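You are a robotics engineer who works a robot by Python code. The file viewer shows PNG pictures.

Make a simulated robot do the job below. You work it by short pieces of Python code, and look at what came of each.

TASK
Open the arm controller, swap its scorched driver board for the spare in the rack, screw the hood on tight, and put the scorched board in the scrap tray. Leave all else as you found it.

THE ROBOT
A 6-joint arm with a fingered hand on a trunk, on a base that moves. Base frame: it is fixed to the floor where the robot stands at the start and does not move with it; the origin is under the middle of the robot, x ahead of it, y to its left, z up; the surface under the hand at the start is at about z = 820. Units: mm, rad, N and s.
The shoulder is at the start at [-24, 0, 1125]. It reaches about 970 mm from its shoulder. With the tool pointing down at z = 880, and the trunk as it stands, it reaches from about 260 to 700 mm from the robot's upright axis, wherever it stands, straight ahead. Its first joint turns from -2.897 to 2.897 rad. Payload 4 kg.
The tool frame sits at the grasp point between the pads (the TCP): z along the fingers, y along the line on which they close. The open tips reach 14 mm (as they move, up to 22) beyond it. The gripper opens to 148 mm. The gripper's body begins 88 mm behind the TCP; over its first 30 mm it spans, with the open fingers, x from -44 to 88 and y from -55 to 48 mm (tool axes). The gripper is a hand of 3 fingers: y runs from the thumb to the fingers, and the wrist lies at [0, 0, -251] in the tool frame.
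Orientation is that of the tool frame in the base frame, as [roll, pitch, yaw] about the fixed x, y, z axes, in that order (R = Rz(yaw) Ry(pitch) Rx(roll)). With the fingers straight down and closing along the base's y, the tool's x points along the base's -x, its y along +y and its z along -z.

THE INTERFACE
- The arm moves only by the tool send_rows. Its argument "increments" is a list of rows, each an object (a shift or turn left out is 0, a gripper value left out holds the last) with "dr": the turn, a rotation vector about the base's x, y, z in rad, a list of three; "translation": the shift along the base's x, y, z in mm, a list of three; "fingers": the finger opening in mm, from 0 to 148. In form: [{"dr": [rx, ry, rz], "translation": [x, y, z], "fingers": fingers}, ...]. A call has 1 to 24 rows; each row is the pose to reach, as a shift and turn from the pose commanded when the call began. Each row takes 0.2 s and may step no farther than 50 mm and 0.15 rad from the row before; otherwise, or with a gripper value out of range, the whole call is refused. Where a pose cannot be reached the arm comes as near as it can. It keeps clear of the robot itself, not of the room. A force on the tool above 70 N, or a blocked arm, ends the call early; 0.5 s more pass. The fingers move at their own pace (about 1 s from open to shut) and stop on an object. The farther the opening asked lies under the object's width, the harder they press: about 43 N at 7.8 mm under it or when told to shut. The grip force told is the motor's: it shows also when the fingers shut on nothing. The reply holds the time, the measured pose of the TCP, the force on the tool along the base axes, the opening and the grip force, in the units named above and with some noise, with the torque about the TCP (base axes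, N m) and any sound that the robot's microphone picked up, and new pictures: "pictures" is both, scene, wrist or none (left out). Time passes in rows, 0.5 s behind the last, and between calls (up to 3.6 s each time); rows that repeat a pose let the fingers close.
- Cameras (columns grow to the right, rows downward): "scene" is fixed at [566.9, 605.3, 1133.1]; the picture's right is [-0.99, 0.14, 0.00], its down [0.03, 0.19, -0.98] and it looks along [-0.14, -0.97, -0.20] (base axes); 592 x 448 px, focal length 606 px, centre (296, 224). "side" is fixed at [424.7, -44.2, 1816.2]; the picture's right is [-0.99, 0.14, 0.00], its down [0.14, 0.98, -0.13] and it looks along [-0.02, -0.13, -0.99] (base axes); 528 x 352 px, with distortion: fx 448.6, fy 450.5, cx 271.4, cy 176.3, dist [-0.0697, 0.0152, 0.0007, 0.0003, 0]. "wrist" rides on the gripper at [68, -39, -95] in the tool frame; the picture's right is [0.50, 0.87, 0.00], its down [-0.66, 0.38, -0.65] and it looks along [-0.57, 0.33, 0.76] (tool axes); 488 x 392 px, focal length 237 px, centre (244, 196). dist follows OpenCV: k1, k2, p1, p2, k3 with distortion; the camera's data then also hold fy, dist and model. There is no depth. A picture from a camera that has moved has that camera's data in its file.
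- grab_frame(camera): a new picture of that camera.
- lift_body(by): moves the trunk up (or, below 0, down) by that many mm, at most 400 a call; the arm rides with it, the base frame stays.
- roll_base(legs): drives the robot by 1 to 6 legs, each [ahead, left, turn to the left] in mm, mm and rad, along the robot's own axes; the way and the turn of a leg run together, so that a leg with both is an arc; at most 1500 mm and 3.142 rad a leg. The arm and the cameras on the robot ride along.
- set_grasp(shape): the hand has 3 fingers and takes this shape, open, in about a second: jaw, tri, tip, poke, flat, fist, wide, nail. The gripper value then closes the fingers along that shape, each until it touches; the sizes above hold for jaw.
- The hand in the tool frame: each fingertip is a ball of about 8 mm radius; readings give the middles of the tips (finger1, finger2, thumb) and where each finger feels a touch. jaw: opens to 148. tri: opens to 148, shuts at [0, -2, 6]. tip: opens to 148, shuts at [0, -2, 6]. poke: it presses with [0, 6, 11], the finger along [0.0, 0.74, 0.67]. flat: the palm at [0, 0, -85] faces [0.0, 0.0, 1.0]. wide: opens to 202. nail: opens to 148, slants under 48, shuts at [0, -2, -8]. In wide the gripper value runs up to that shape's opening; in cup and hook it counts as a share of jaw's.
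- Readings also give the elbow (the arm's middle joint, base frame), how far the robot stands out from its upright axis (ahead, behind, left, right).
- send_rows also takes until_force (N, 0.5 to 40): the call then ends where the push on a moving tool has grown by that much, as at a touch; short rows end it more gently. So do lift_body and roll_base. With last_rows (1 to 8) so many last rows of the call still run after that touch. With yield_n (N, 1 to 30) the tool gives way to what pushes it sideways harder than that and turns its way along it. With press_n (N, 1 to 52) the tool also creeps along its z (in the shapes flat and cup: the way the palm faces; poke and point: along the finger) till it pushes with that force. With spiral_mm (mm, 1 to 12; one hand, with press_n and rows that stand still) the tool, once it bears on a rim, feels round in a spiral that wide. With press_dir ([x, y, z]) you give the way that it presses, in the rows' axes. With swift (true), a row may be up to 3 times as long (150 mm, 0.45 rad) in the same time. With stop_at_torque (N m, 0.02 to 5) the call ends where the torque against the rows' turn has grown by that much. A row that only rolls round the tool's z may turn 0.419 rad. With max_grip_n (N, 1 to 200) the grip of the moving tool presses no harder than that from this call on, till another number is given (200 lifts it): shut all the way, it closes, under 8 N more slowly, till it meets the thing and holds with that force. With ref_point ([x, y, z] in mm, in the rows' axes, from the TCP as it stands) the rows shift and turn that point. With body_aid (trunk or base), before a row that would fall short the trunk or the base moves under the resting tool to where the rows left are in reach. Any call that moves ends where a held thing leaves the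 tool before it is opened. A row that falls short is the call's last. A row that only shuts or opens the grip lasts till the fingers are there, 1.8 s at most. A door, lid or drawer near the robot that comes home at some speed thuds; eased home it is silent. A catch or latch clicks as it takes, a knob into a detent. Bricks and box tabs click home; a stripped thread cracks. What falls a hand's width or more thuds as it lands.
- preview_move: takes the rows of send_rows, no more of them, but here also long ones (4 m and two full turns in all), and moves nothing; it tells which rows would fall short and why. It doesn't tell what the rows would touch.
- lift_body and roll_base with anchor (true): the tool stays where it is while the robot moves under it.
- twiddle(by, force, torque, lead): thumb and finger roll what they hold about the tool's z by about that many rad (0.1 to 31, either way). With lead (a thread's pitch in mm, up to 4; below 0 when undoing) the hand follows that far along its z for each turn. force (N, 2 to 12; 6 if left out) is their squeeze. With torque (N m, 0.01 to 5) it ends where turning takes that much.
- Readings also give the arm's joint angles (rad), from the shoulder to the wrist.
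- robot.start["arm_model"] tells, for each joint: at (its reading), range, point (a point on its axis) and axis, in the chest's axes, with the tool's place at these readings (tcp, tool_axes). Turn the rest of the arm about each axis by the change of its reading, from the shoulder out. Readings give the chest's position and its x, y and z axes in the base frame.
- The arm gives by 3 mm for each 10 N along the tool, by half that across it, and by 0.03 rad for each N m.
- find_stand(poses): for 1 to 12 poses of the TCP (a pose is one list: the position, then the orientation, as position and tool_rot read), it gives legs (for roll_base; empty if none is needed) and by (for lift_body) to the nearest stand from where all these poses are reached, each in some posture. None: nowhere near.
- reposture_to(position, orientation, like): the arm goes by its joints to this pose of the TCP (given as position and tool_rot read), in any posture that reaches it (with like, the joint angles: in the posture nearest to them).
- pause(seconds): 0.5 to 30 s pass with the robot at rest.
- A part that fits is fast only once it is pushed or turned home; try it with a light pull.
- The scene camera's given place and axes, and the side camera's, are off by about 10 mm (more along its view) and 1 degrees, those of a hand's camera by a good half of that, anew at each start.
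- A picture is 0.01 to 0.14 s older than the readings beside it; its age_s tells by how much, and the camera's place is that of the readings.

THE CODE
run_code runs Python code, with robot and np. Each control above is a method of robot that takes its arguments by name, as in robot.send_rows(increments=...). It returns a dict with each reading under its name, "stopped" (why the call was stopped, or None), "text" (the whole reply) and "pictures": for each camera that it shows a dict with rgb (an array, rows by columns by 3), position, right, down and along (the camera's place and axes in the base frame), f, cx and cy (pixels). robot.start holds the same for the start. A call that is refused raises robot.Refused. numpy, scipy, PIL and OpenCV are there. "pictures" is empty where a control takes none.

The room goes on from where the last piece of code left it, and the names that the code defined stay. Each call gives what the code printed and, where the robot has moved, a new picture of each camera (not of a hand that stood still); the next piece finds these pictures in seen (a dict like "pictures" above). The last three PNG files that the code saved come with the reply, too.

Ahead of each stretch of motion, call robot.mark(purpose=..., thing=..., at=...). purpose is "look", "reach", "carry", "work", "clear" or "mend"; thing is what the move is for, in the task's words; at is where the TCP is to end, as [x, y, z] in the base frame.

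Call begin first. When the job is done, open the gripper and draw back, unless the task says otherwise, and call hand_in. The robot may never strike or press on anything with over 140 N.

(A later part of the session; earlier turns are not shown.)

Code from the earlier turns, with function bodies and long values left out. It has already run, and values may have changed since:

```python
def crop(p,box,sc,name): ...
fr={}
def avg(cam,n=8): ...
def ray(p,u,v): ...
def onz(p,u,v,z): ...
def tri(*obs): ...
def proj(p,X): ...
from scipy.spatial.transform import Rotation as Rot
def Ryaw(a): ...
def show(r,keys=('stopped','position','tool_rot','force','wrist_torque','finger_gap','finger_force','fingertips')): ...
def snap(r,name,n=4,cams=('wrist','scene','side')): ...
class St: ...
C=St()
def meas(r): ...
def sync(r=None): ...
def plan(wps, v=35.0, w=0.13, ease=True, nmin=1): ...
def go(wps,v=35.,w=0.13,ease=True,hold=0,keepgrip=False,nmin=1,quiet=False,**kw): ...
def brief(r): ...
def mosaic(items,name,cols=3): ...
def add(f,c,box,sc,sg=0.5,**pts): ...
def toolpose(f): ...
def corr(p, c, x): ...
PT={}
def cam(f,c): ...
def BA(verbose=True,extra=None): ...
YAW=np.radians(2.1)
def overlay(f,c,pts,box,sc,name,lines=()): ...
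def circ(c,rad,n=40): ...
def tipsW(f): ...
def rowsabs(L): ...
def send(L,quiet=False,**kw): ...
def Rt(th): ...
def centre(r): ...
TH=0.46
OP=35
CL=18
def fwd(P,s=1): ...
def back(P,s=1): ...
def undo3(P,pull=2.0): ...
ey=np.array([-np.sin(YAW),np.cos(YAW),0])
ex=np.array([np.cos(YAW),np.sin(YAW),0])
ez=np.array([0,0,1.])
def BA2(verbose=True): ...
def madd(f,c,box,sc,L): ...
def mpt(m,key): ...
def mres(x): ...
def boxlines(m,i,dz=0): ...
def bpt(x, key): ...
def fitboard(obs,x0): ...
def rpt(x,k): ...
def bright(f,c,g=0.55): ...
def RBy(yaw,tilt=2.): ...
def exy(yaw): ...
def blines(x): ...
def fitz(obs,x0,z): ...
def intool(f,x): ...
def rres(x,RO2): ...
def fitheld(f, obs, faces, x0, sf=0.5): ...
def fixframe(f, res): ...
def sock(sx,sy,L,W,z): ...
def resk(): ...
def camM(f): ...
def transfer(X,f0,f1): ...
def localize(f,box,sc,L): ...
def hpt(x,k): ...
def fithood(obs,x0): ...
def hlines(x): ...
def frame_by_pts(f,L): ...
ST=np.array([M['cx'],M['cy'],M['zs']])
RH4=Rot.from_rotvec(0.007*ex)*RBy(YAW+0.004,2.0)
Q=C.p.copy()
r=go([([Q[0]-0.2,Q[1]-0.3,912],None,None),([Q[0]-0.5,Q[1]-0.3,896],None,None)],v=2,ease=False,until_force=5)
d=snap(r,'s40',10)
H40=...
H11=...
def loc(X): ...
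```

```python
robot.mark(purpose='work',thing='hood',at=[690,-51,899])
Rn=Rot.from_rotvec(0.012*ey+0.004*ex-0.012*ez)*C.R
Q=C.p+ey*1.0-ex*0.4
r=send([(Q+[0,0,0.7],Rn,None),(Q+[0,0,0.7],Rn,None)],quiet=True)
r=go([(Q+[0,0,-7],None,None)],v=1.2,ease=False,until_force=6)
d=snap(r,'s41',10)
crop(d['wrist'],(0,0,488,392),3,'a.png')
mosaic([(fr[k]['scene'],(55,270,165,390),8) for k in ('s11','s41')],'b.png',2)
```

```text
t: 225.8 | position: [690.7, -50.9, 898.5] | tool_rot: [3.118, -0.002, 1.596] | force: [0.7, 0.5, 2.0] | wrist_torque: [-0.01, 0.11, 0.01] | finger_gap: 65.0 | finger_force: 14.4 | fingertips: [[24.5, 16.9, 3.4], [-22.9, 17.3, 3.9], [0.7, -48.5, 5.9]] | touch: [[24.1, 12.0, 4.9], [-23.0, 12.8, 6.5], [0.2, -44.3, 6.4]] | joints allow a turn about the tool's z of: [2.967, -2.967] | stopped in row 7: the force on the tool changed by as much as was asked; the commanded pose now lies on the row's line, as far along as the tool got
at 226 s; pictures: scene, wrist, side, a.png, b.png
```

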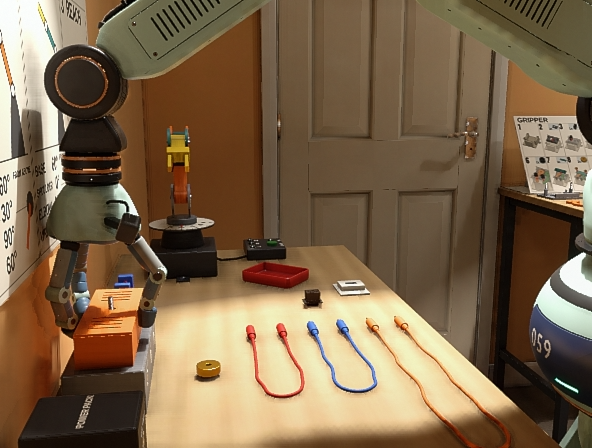

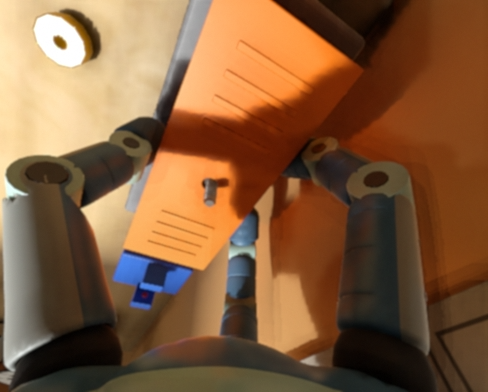

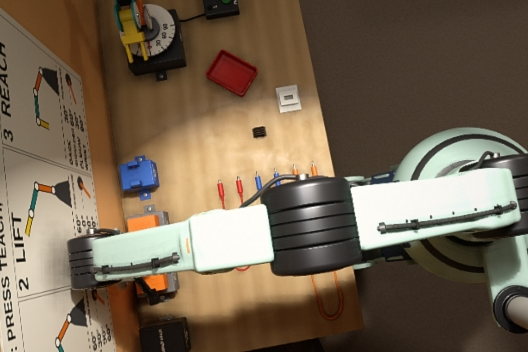

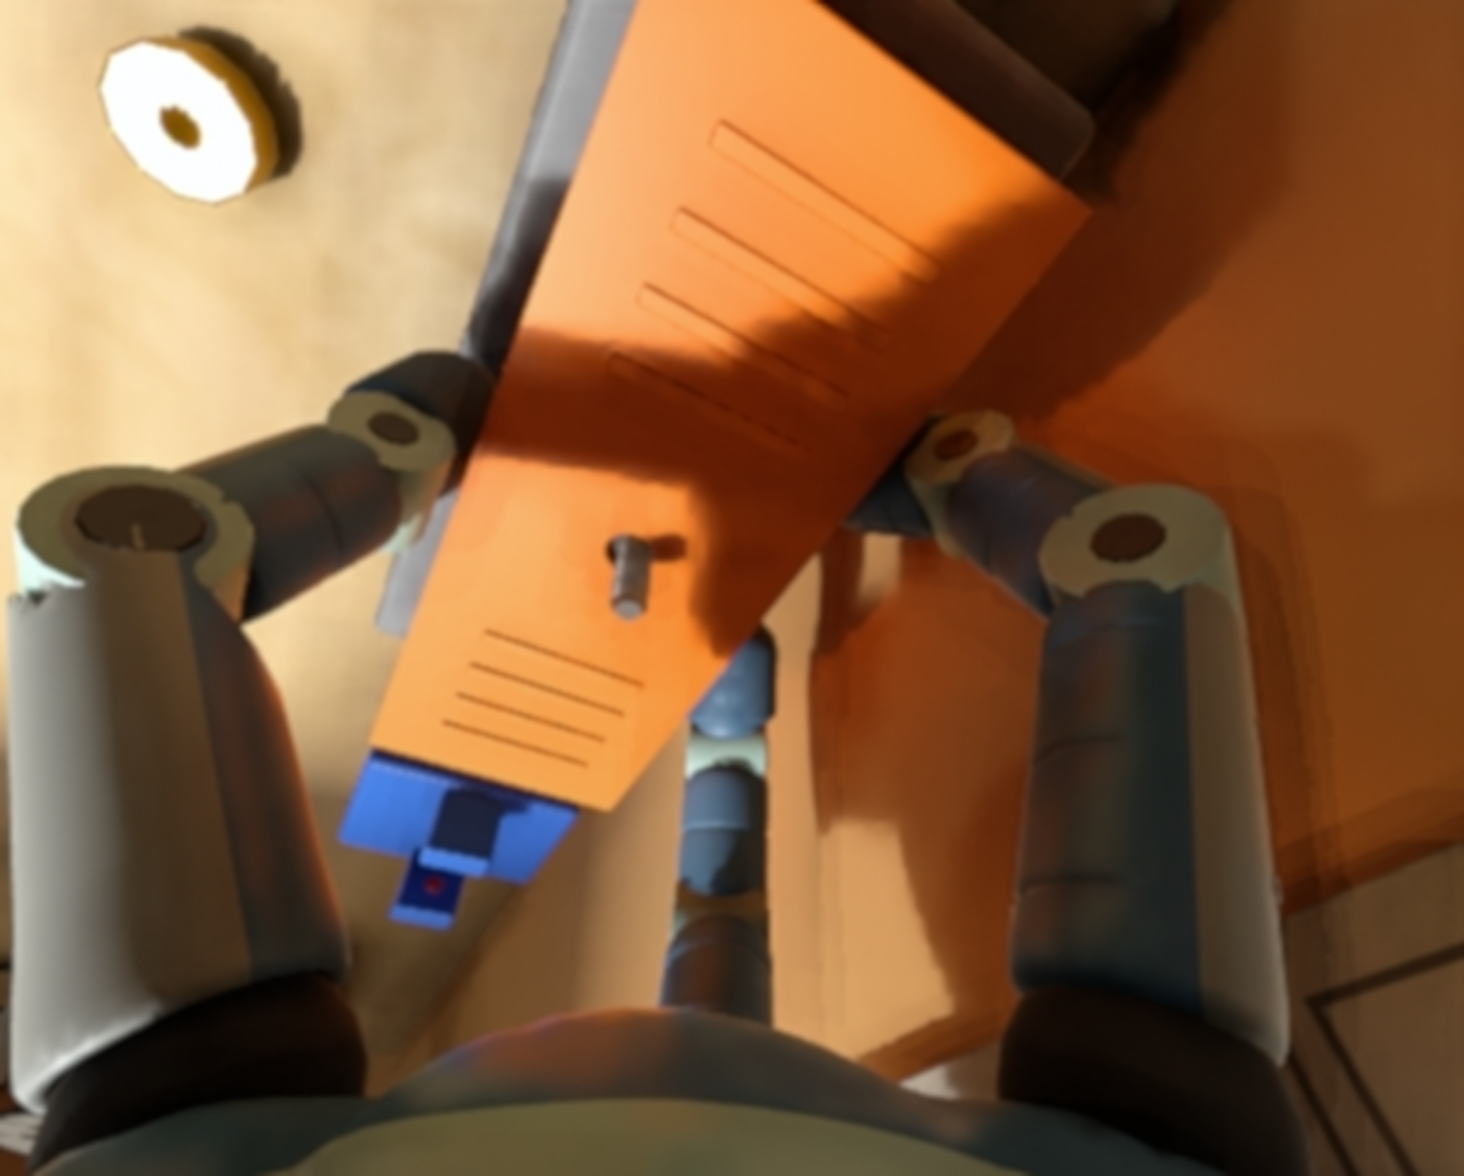

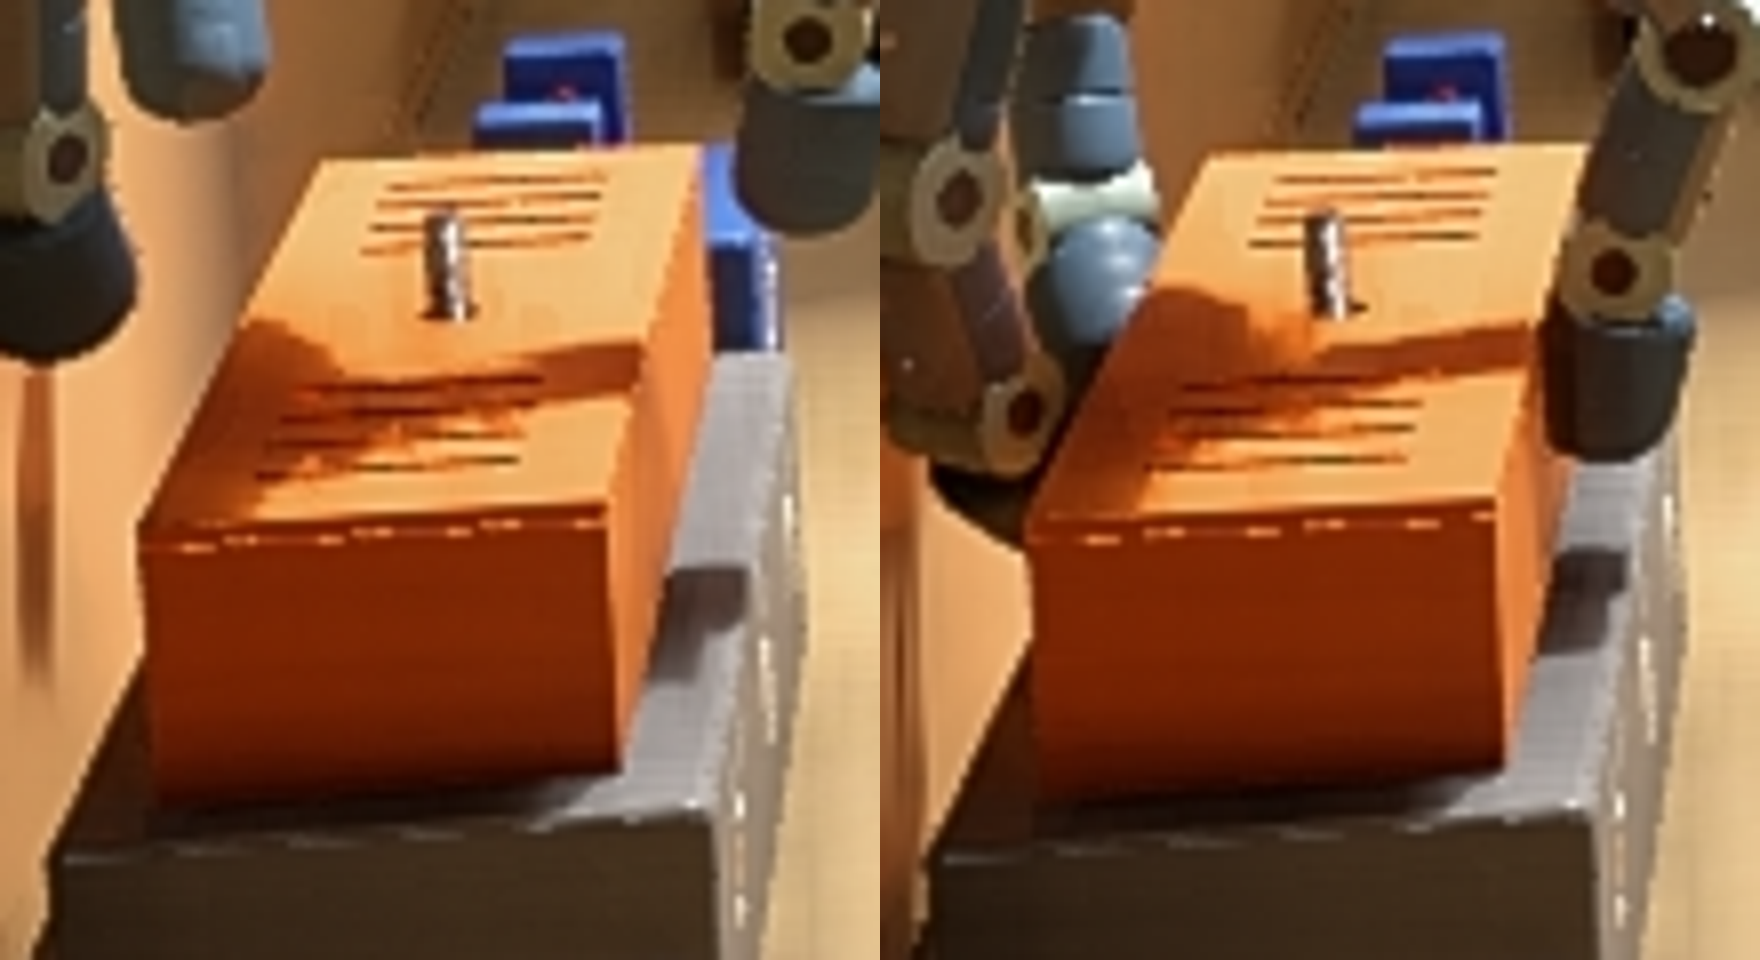

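```python
robot.mark(purpose='clear',thing='hood',at=[686,-51,938])
p0,R0=C.p.copy(),C.R
r=send([(p0-ex*1.0,R0,72),(p0-ex*3.5+[0,0,1],RBy(YAW,2.2),86),(p0-ex*4+[0,0,12],RBy(YAW,3),86),(p0-ex*4+[0,0,30],RBy(YAW,3),86),(p0-ex*8+[0,0,42],RBy(YAW,3),86)],max_grip_n=3,quiet=True)
NP=PT['nutT'].copy()
robot.mark(purpose='reach',thing='thumb nut of the hood',at=[NP[0],NP[1],836])
r=go([([635,-53,942],Rt(0.05),62),([588,-56,915],Rt(0.2),42),([NP[0],NP[1],880],Rt(0.3),40),([NP[0],NP[1],850],Rt(0.3),40)],v=30)
d=snap(r,'s42',8)
overlay('s42','wrist',[NP]+tipsW('s42'),(150,70,330,250),7,'a.png',[circ(NP,13.7)])
mosaic([(fr[k]['scene'],(55,270,165,390),8) for k in ('s11','s42')],'b.png',2)
```

```text
t: 229.3 | position: [571.2, -56.9, 850.1] | tool_rot: [-3.14, -0.006, 1.902] | force: [0.7, -0.4, -0.1] | wrist_torque: [0.0, -0.01, 0.01] | finger_gap: 39.0 | finger_force: 0.1 | fingertips: [[23.2, 14.2, 5.9], [-23.7, 14.5, 6.6], [0.2, -27.6, 6.6]] | joints allow a turn about the tool's z of: [3.316, -2.618]
at 229 s; pictures: scene, wrist, side, a.png, b.png
```

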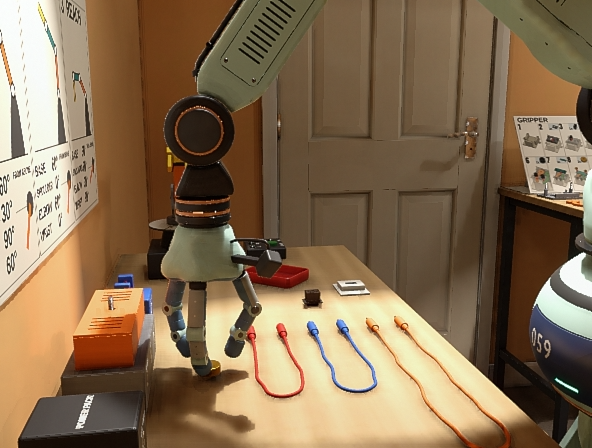

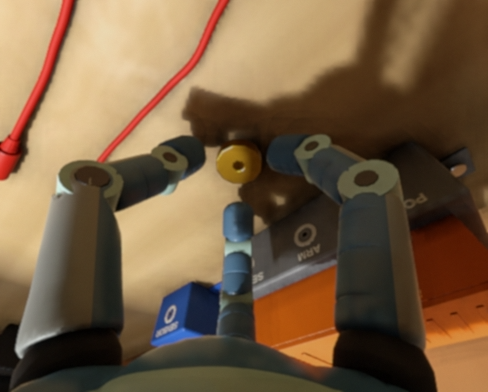

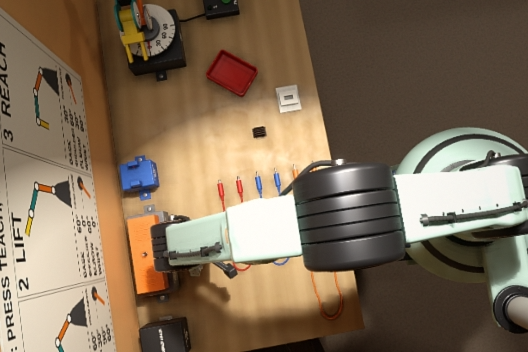

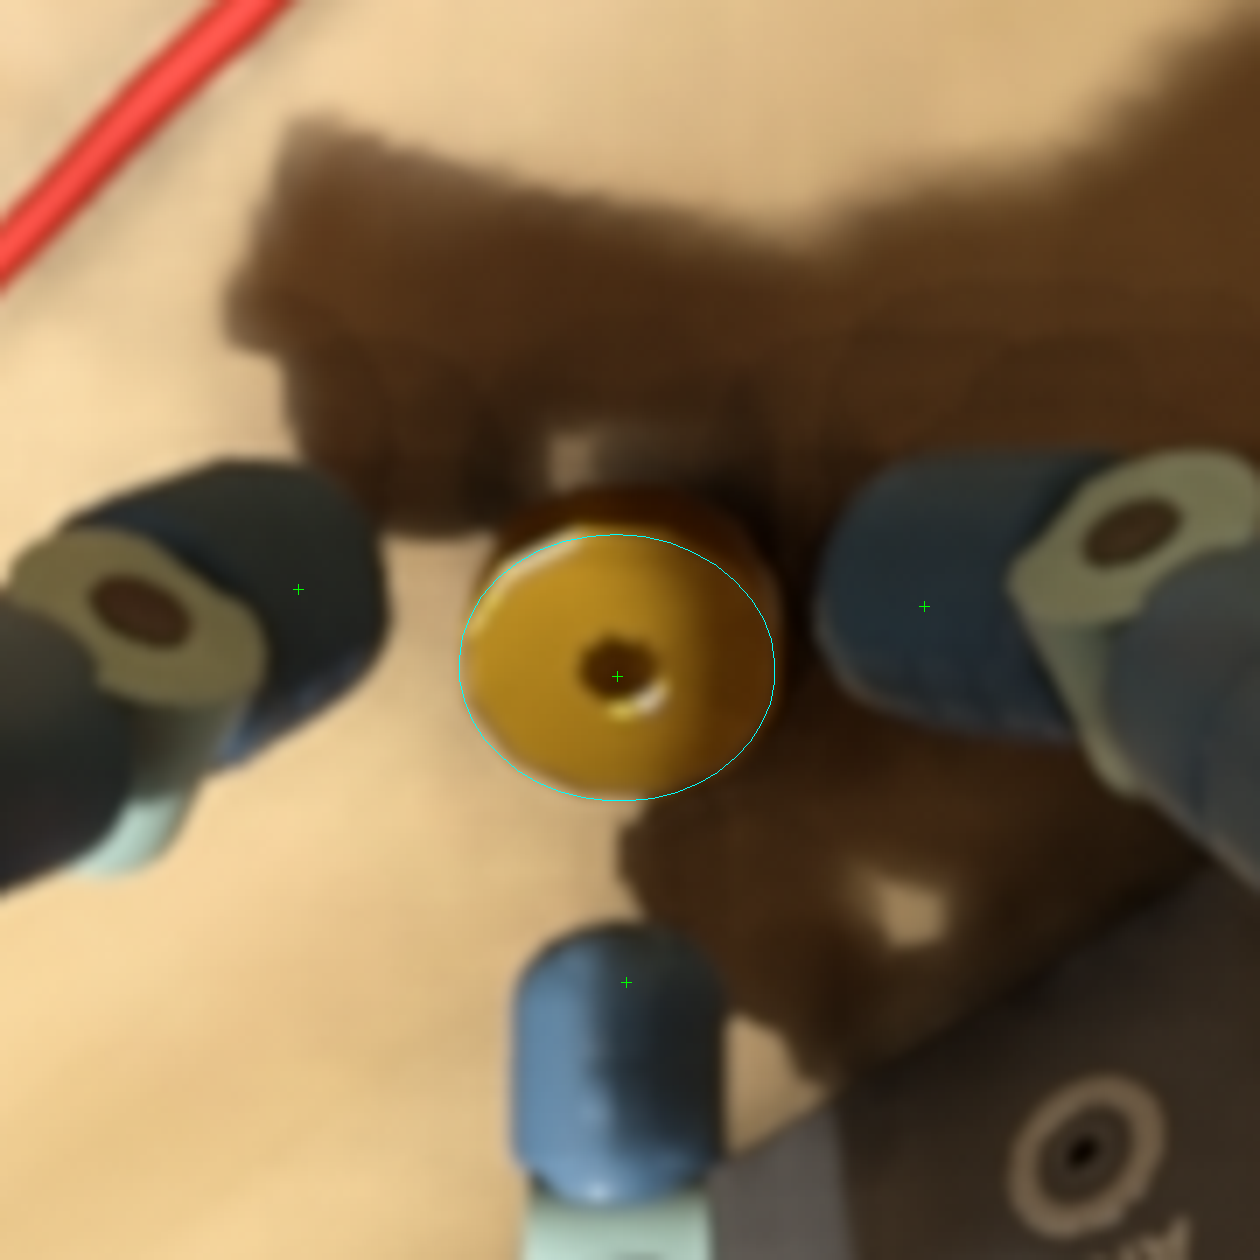

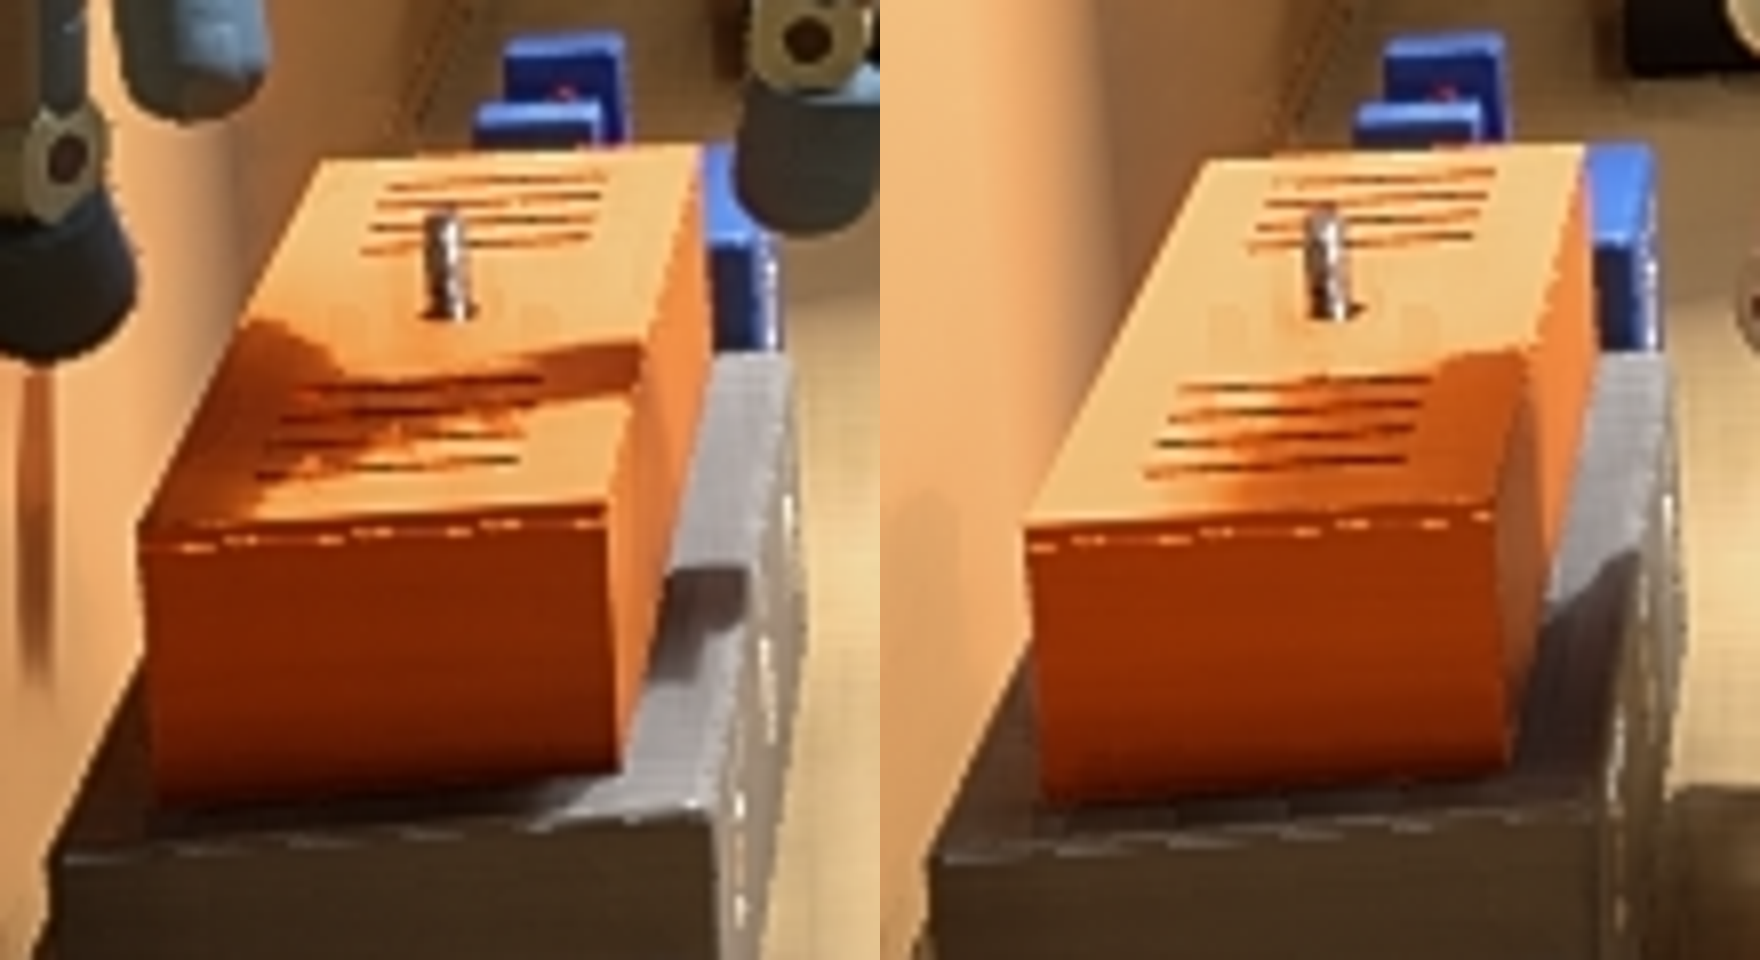

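```python
Q=np.array([NP[0],NP[1]+0.2,836.6])
r=go([(Q,None,None)],v=4,ease=False,until_force=3)
r=send([(C.p,C.R,18)]*3,max_grip_n=10); print(centre(r))
robot.mark(purpose='carry',thing='thumb nut of the hood',at=[675.8,-51.3,926])
r=go([(C.p+[0,0,35],None,None),([590,-56,925],Rt(0.36),None),([635,-53,952],Rt(TH),None),([672,-51.3,950],Rt(TH),None),([675.8,-51.2,945],Rt(TH),None),([675.8,-51.2,939],Rt(TH),None)],v=28)
d=snap(r,'s43',10); print(centre(r))
crop(bright('s43','wrist',.7),(170,90,310,230),9,'a.png')
crop(d['scene'],(70,255,150,335),14,'b.png')
```

```text
t: 230.4 | position: [571.1, -56.8, 837.0] | tool_rot: [-3.14, -0.006, 1.902] | force: [0.2, 0.8, -0.4] | wrist_torque: [-0.02, 0.0, -0.02] | finger_gap: 39.2 | finger_force: 0.0 | fingertips: [[23.2, 14.2, 5.9], [-23.7, 14.5, 6.6], [0.2, -27.6, 6.6]] | joints allow a turn about the tool's z of: [3.316, -2.618]
t: 232.0 | position: [570.9, -56.8, 837.1] | tool_rot: [-3.14, -0.004, 1.902] | force: [0.5, 0.1, -0.8] | mean force: [-0.25, 0.14, 0.0] | wrist_torque: [0.03, 0.0, -0.02] | finger_gap: 22.8 | finger_force: 9.6 | fingertips: [[15.7, 10.0, 4.1], [-16.2, 10.2, 6.9], [-0.1, -18.2, 5.0]] | touch: [[10.8, 9.4, 4.3], [-12.9, 7.3, 4.6], [-0.6, -12.3, 4.9]] | joints allow a turn about the tool's z of: [3.316, -2.618]
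(array([571.4, -56.9, 831.8]), 18.6)
t: 234.2 | position: [676.2, -51.0, 940.7] | tool_rot: [-3.141, -0.004, 2.065] | force: [0.0, -0.1, -0.1] | wrist_torque: [-0.02, 0.03, 0.01] | finger_gap: 22.9 | finger_force: 10.1 | fingertips: [[16.0, 8.4, 4.8], [-16.2, 10.2, 6.9], [-0.1, -18.2, 5.0]] | touch: [[11.7, 8.3, 5.7], [-13.3, 7.9, 4.9], [-1.0, -12.3, 4.8]] | joints allow a turn about the tool's z of: [3.491, -2.443]
(array([676.7, -51.4, 935.1]), 18.5)
at 234 s; pictures: scene, wrist, side, a.png, b.png
```

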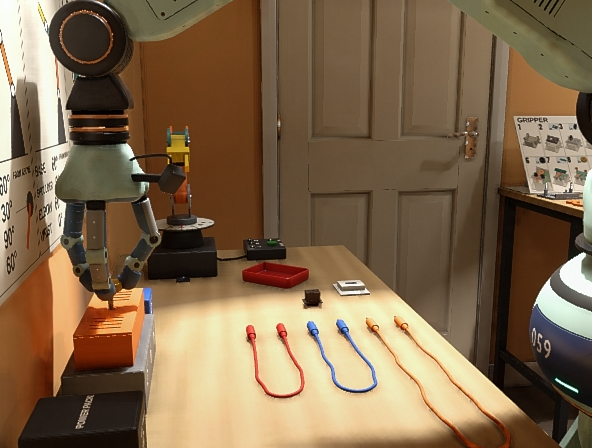

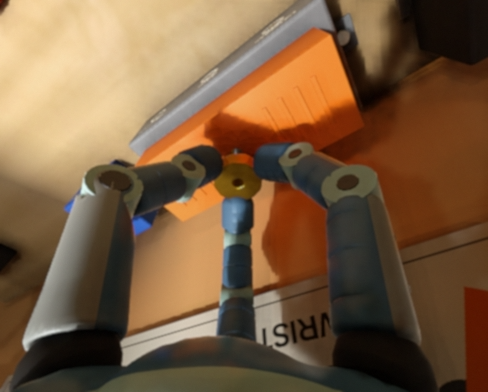

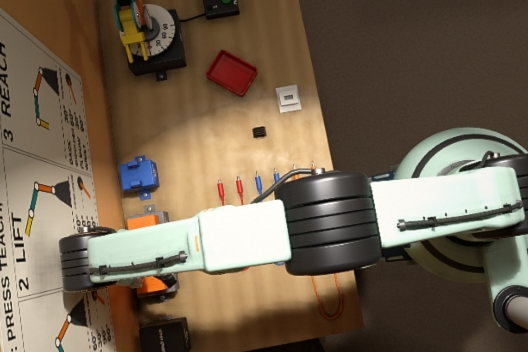

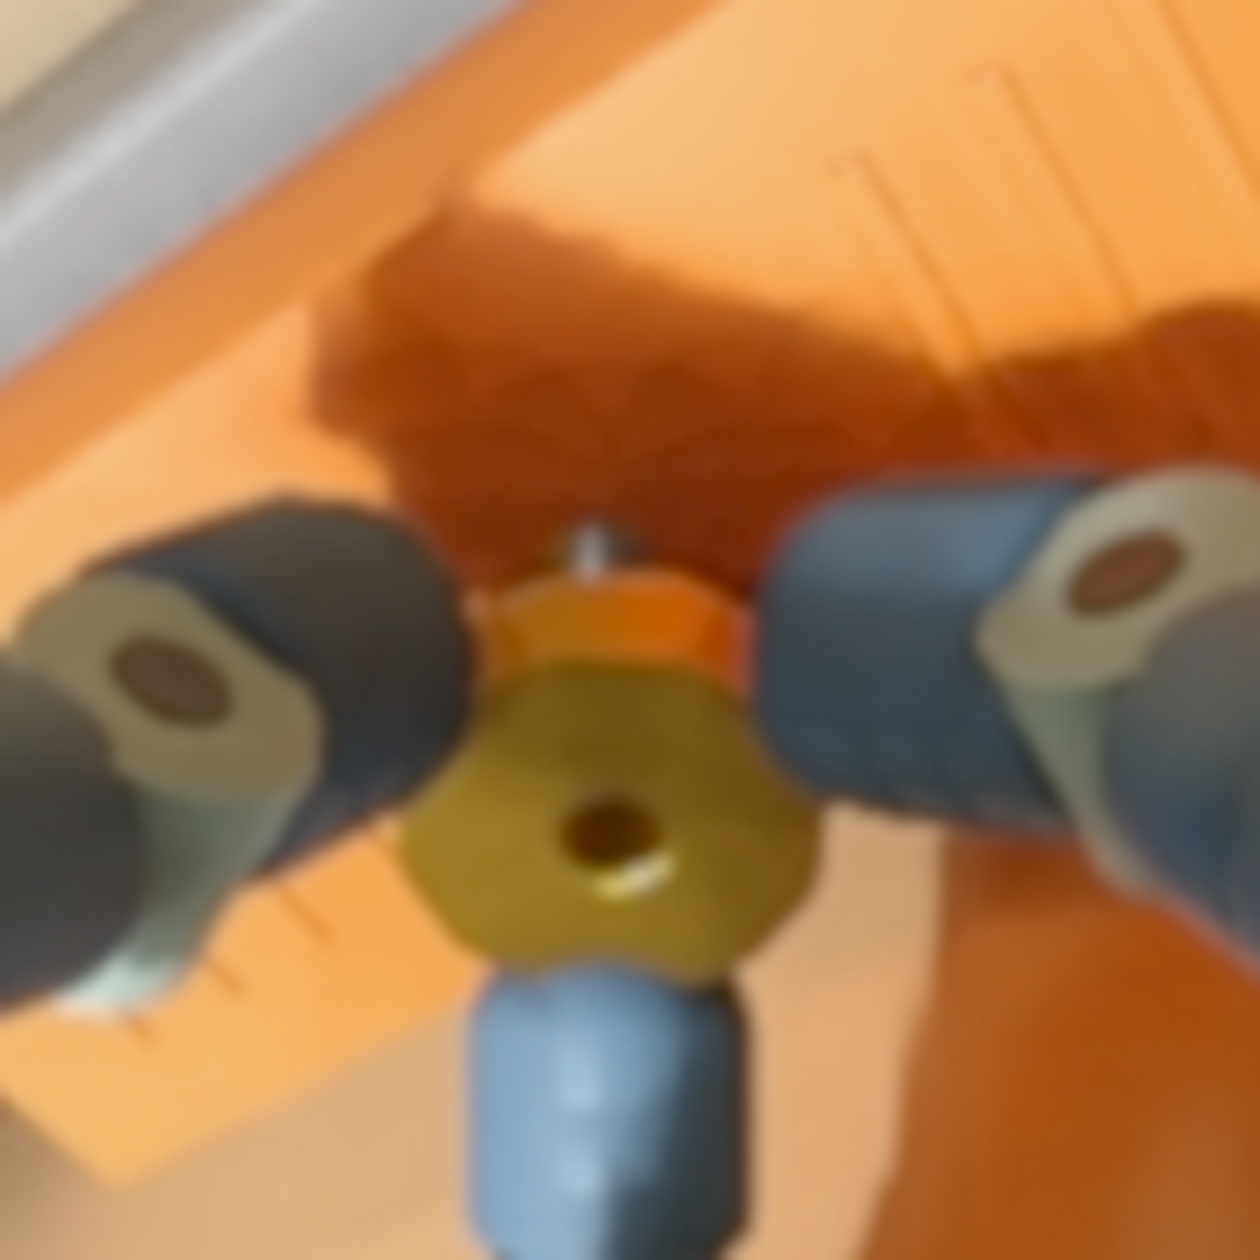

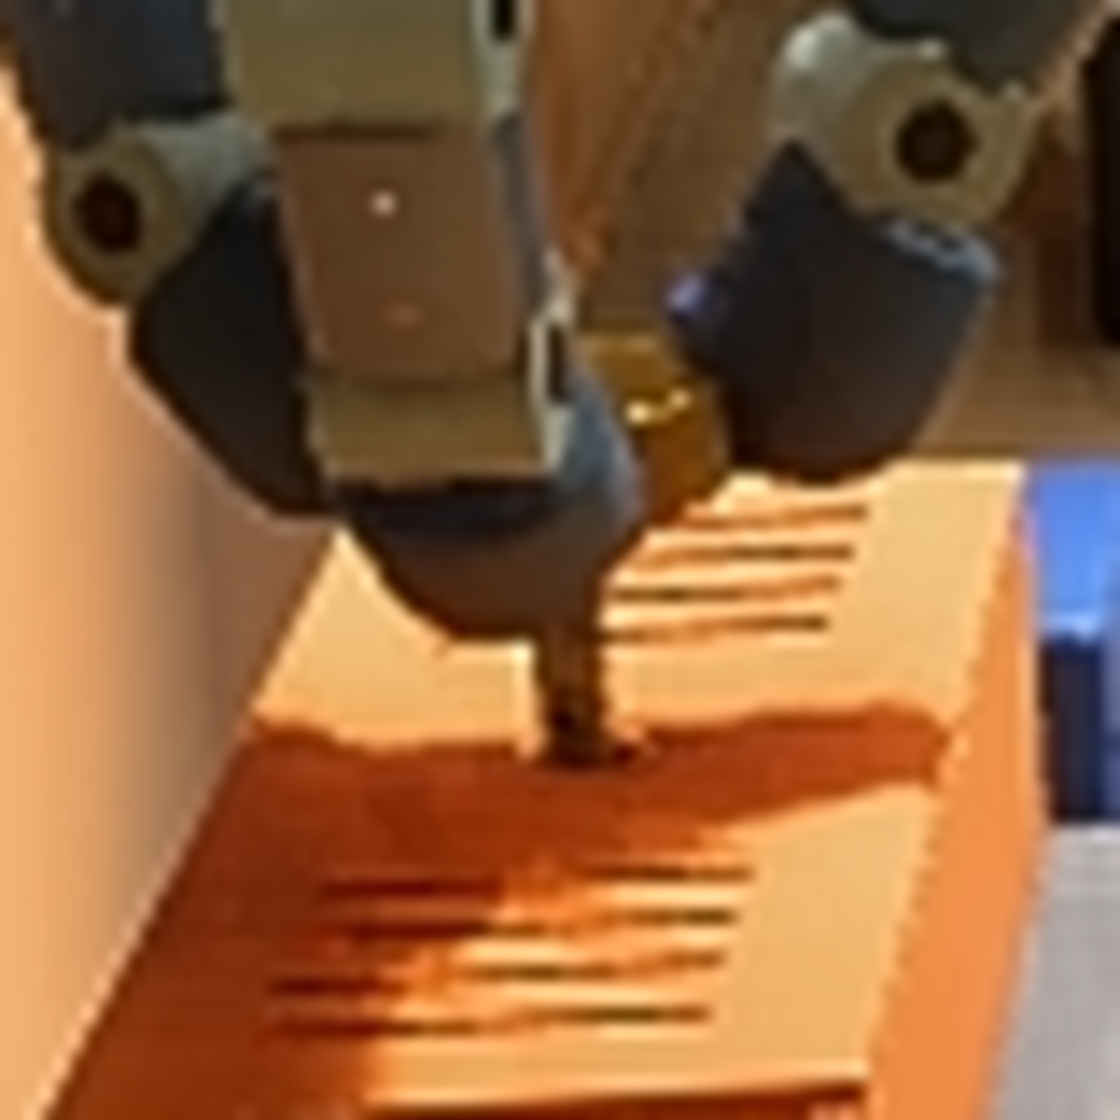

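```python
Q=C.p+[-0.5,-0.7,0]
r=go([(Q+[0,0,-1.5],None,None),([Q[0],Q[1],923],None,None)],v=1.8,ease=False,until_force=3.5)
d=snap(r,'s44',10); print(centre(r))
mosaic([(bright(k,'wrist',.7),(190,130,290,220),8) for k in ('s7','s44')],'a.png',2)
mosaic([(fr[k]['scene'],(80,275,150,325),10) for k in ('s7','s44')],'b.png',2)
```

```text
t: 236.8 | position: [674.2, -50.8, 927.7] | tool_rot: [-3.141, -0.002, 2.065] | force: [-0.1, 0.6, 0.9] | wrist_torque: [-0.02, 0.02, 0.04] | finger_gap: 23.5 | finger_force: 9.9 | fingertips: [[15.5, 10.1, 5.5], [-17.3, 9.3, 5.5], [-0.1, -18.2, 5.0]] | touch: [[10.8, 9.3, 5.0], [-12.0, 7.3, 5.7], [-0.6, -12.6, 5.2]] | joints allow a turn about the tool's z of: [3.491, -2.443] | stopped in row 10: the force on the tool changed by as much as was asked; the commanded pose now lies on the row's line, as far along as the tool got
(array([675. , -51.1, 922.4]), 18.8)
at 237 s; pictures: scene, wrist, side, a.png, b.png
```

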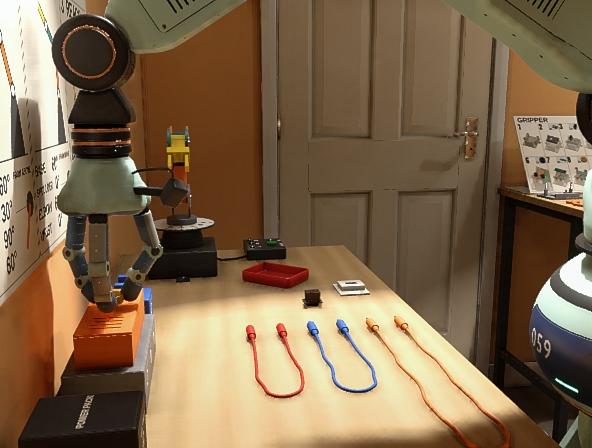

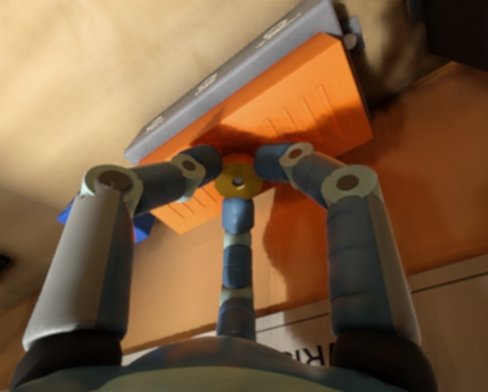

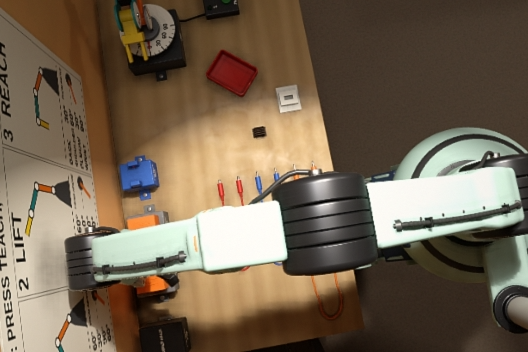

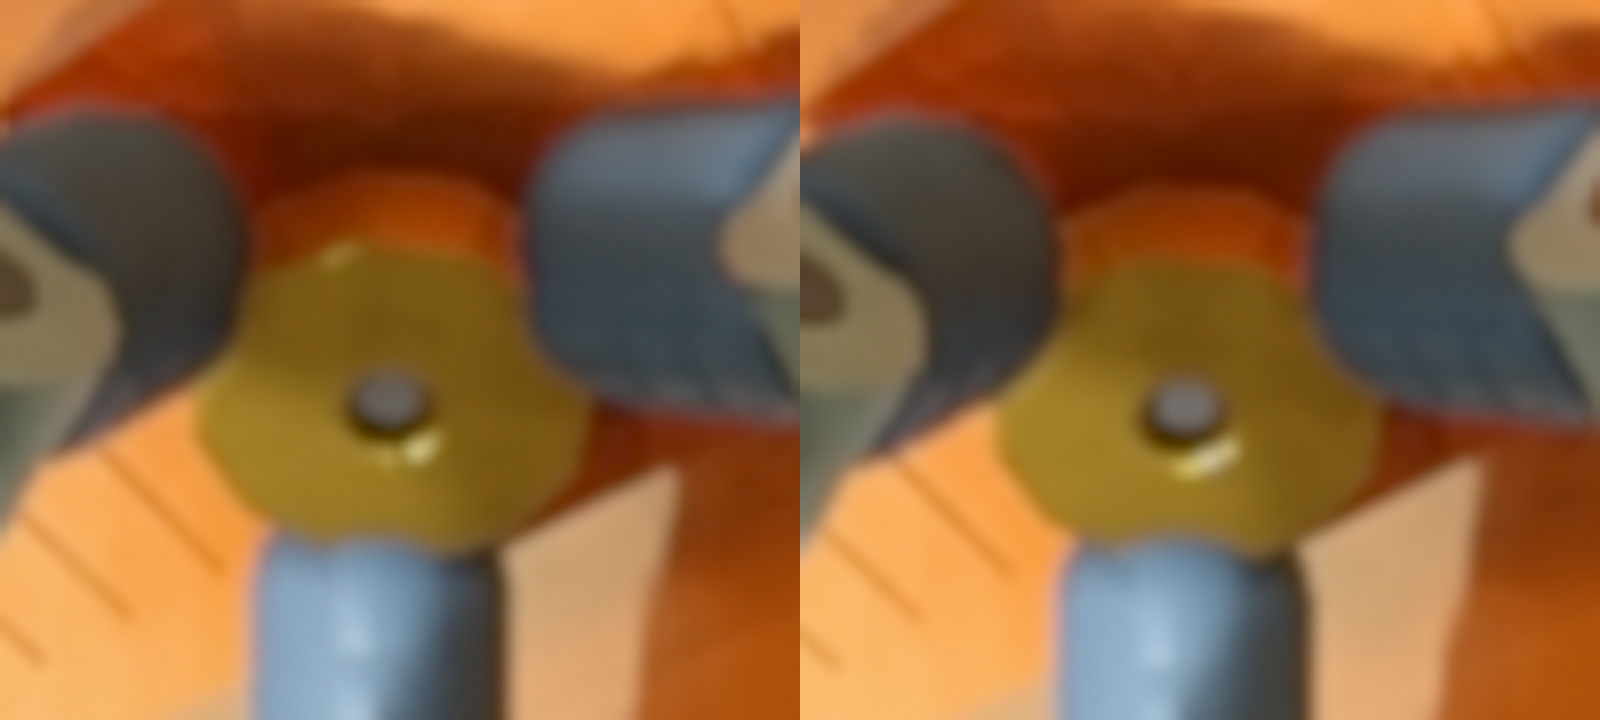

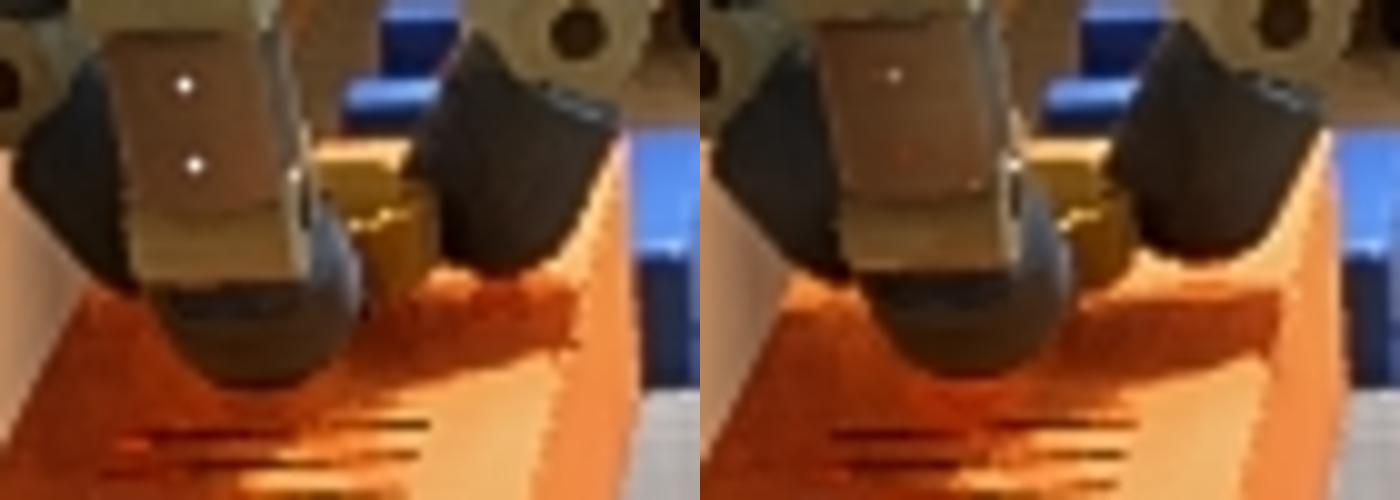

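```python
import inspect
print(C.p, C.R.as_euler('xyz') if hasattr(C.R,'as_euler') else C.R)
print(TH,OP,CL)
print(list(fr.keys()))
```

```text
[674.2 -50.8 927.7] [-3.141 -0.002  2.065]
0.46 35 18
['s0', 's1', 's2', 's3', 's4', 's5', 's6', 's7', 's8', 's9', 's10', 's11', 's12', 's13', 's14', 's15', 's16', 's17', 's18', 's19', 's20', 's21', 's22', 's23', 's24', 's25', 's26', 's27', 's28', 's29', 's30', 's31', 's32', 's33', 's34', 's35', 's36', 's37', 's38', 's39', 's40', 's41', 's42', 's43', 's44']
at 237 s; pictures: none, as the robot has not moved
```

```python
print(C.r['text'])
d=snap(C.r,'s45',4)
crop(d['wrist'],(0,0,488,392),2,'w.png')
crop(d['scene'],(40,230,200,350),6,'sc.png')
crop(d['side'],(0,0,528,352),2,'sd.png')
```

```text
t: 236.8
position: [674.2, -50.8, 927.7]
tool_rot: [-3.141, -0.002, 2.065]
force: [-0.1, 0.6, 0.9]
wrist_torque: [-0.02, 0.02, 0.04]
finger_gap: 23.5
finger_force: 9.9
shape: jaw
fingertips: [[15.5, 10.1, 5.5], [-17.3, 9.3, 5.5], [-0.1, -18.2, 5.0]]
touch: [[10.8, 9.3, 5.0], [-12.0, 7.3, 5.7], [-0.6, -12.6, 5.2]]
joint angles: [-0.012, 0.752, 0.0, 1.26, 0.002, 0.998, -0.482]
elbow: [363.8, -54.8, 1334.6]
joints allow a turn about the tool's z of: [3.491, -2.443]
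trunk travel left (down, up): [-275.0, 42.0]
robot x, y, heading: [74.9, -64.6, -0.0]
stands out: [657.0, 278.0, 359.0, 260.0]
chest position: [20.0, -58.9, 1129.1]
chest axes: [[0.9912, 0.0, -0.1322], [0.0, 1.0, 0.0], [0.1322, 0.0, 0.9912]]
stopped in row 10: the force on the tool changed by as much as was asked; the commanded pose now lies on the row's line, as far along as the tool got
at 237 s; pictures: w.png, sc.png, sd.png
```

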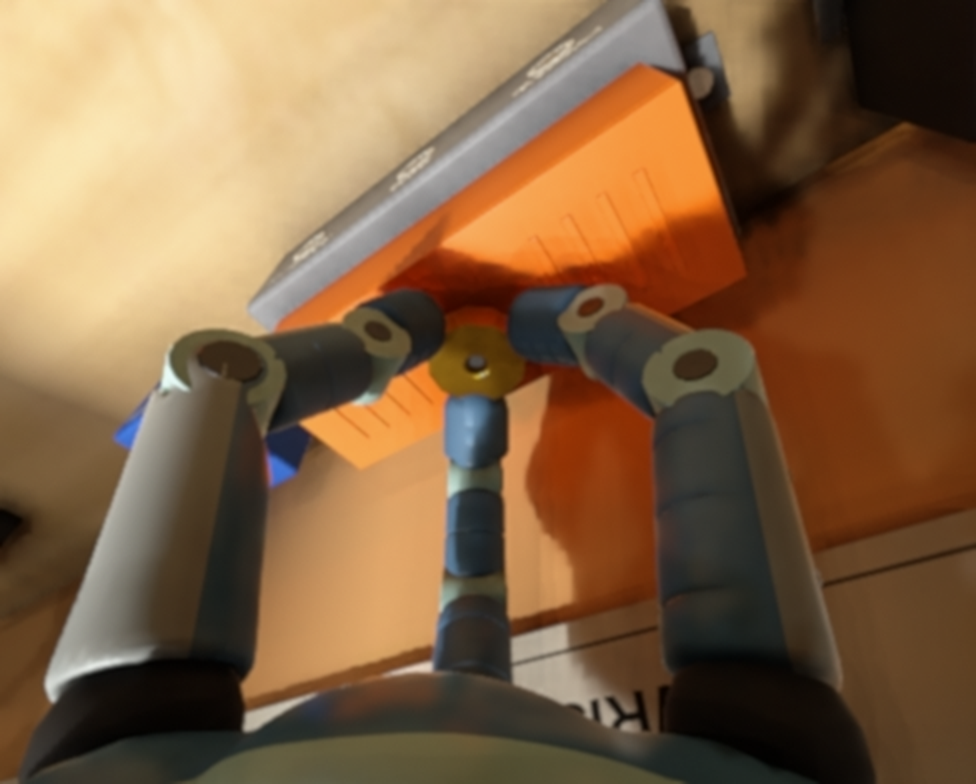

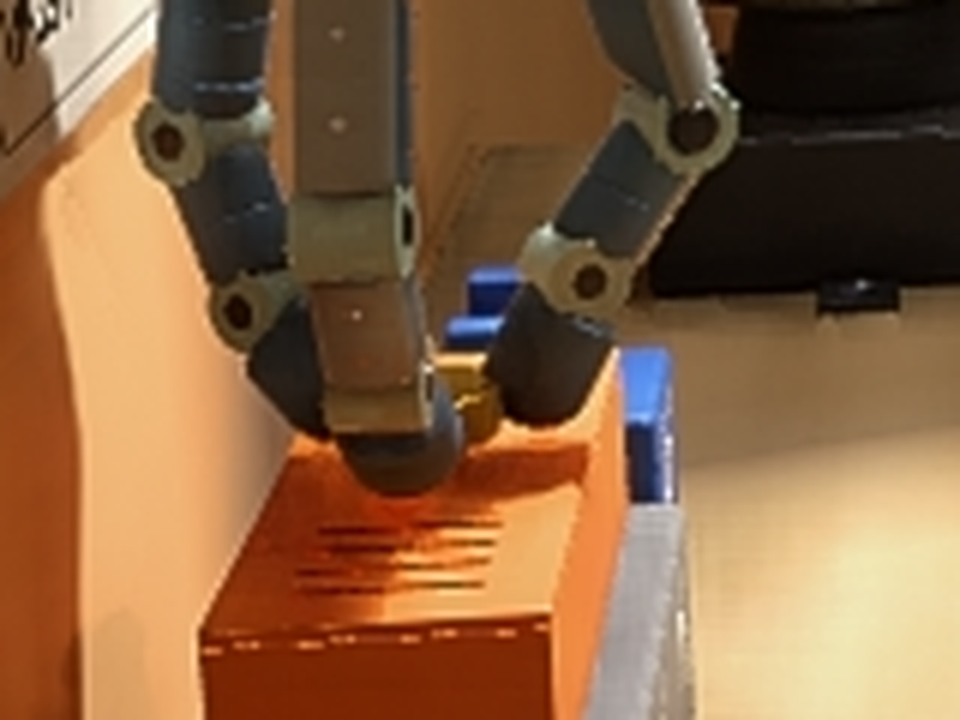

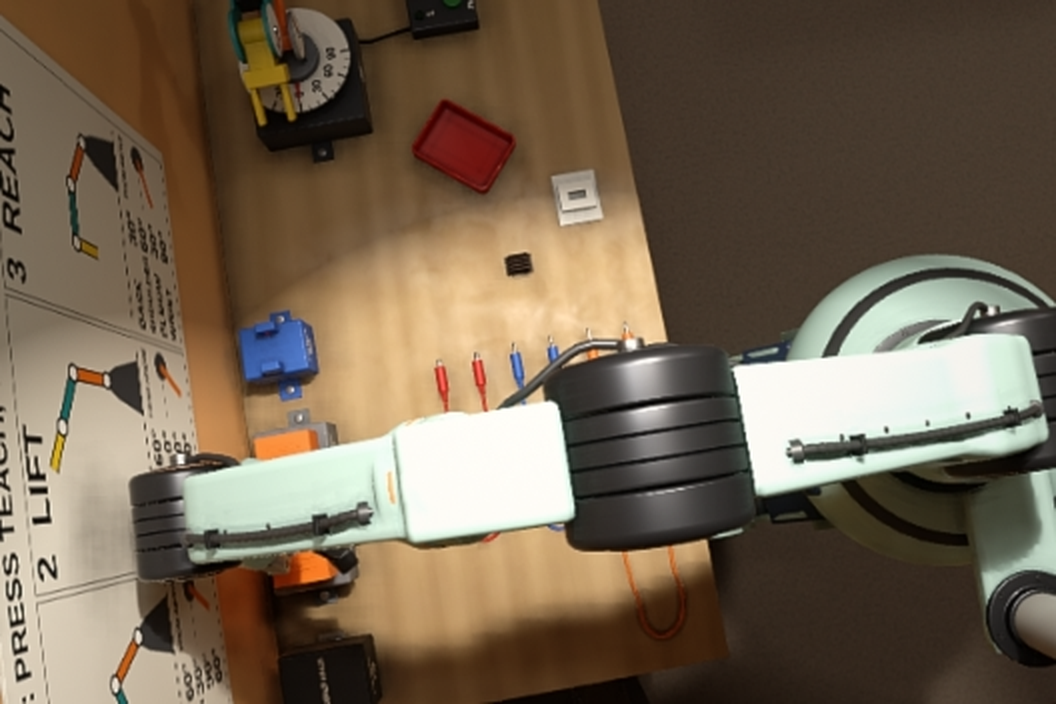

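```python
C.p=np.array([675.3,-51.5,927.2]); C.R=Rt(TH)
P=np.array([675.5,-51.4,926.4])
robot.mark(purpose='work',thing='thumb nut of the hood',at=[675.5,-51.4,926.3])
L=[(P+[0,0,0.3],Rt(TH*0.6),CL),(P,Rt(TH*0.1),CL),(P-[0,0,0.05],Rt(-TH*0.5),CL),(P-[0,0,0.1],Rt(-TH),CL)]
r=send(L,stop_at_torque=0.2)
print(centre(r))
d=snap(r,'s46',3,cams=('wrist','scene'))
crop(d['wrist'],(160,120,320,250),6,'w.png')
crop(d['scene'],(40,230,200,350),6,'sc.png')
```

```text
t: 237.9 | position: [675.6, -51.2, 928.1] | tool_rot: [3.141, -0.003, 1.141] | force: [0.5, 1.5, 2.7] | wrist_torque: [0.02, 0.0, 0.01] | finger_gap: 23.4 | finger_force: 9.6 | fingertips: [[17.6, 8.3, 4.4], [-16.2, 10.9, 4.4], [-0.1, -18.2, 5.0]] | touch: [[11.9, 8.8, 5.1], [-11.5, 7.1, 4.8], [-1.4, -13.7, 5.1]] | joints allow a turn about the tool's z of: [2.443, -3.316]
(array([676.4, -51.5, 923.5]), 19.1)
at 238 s; pictures: scene, wrist, side, w.png, sc.png
```

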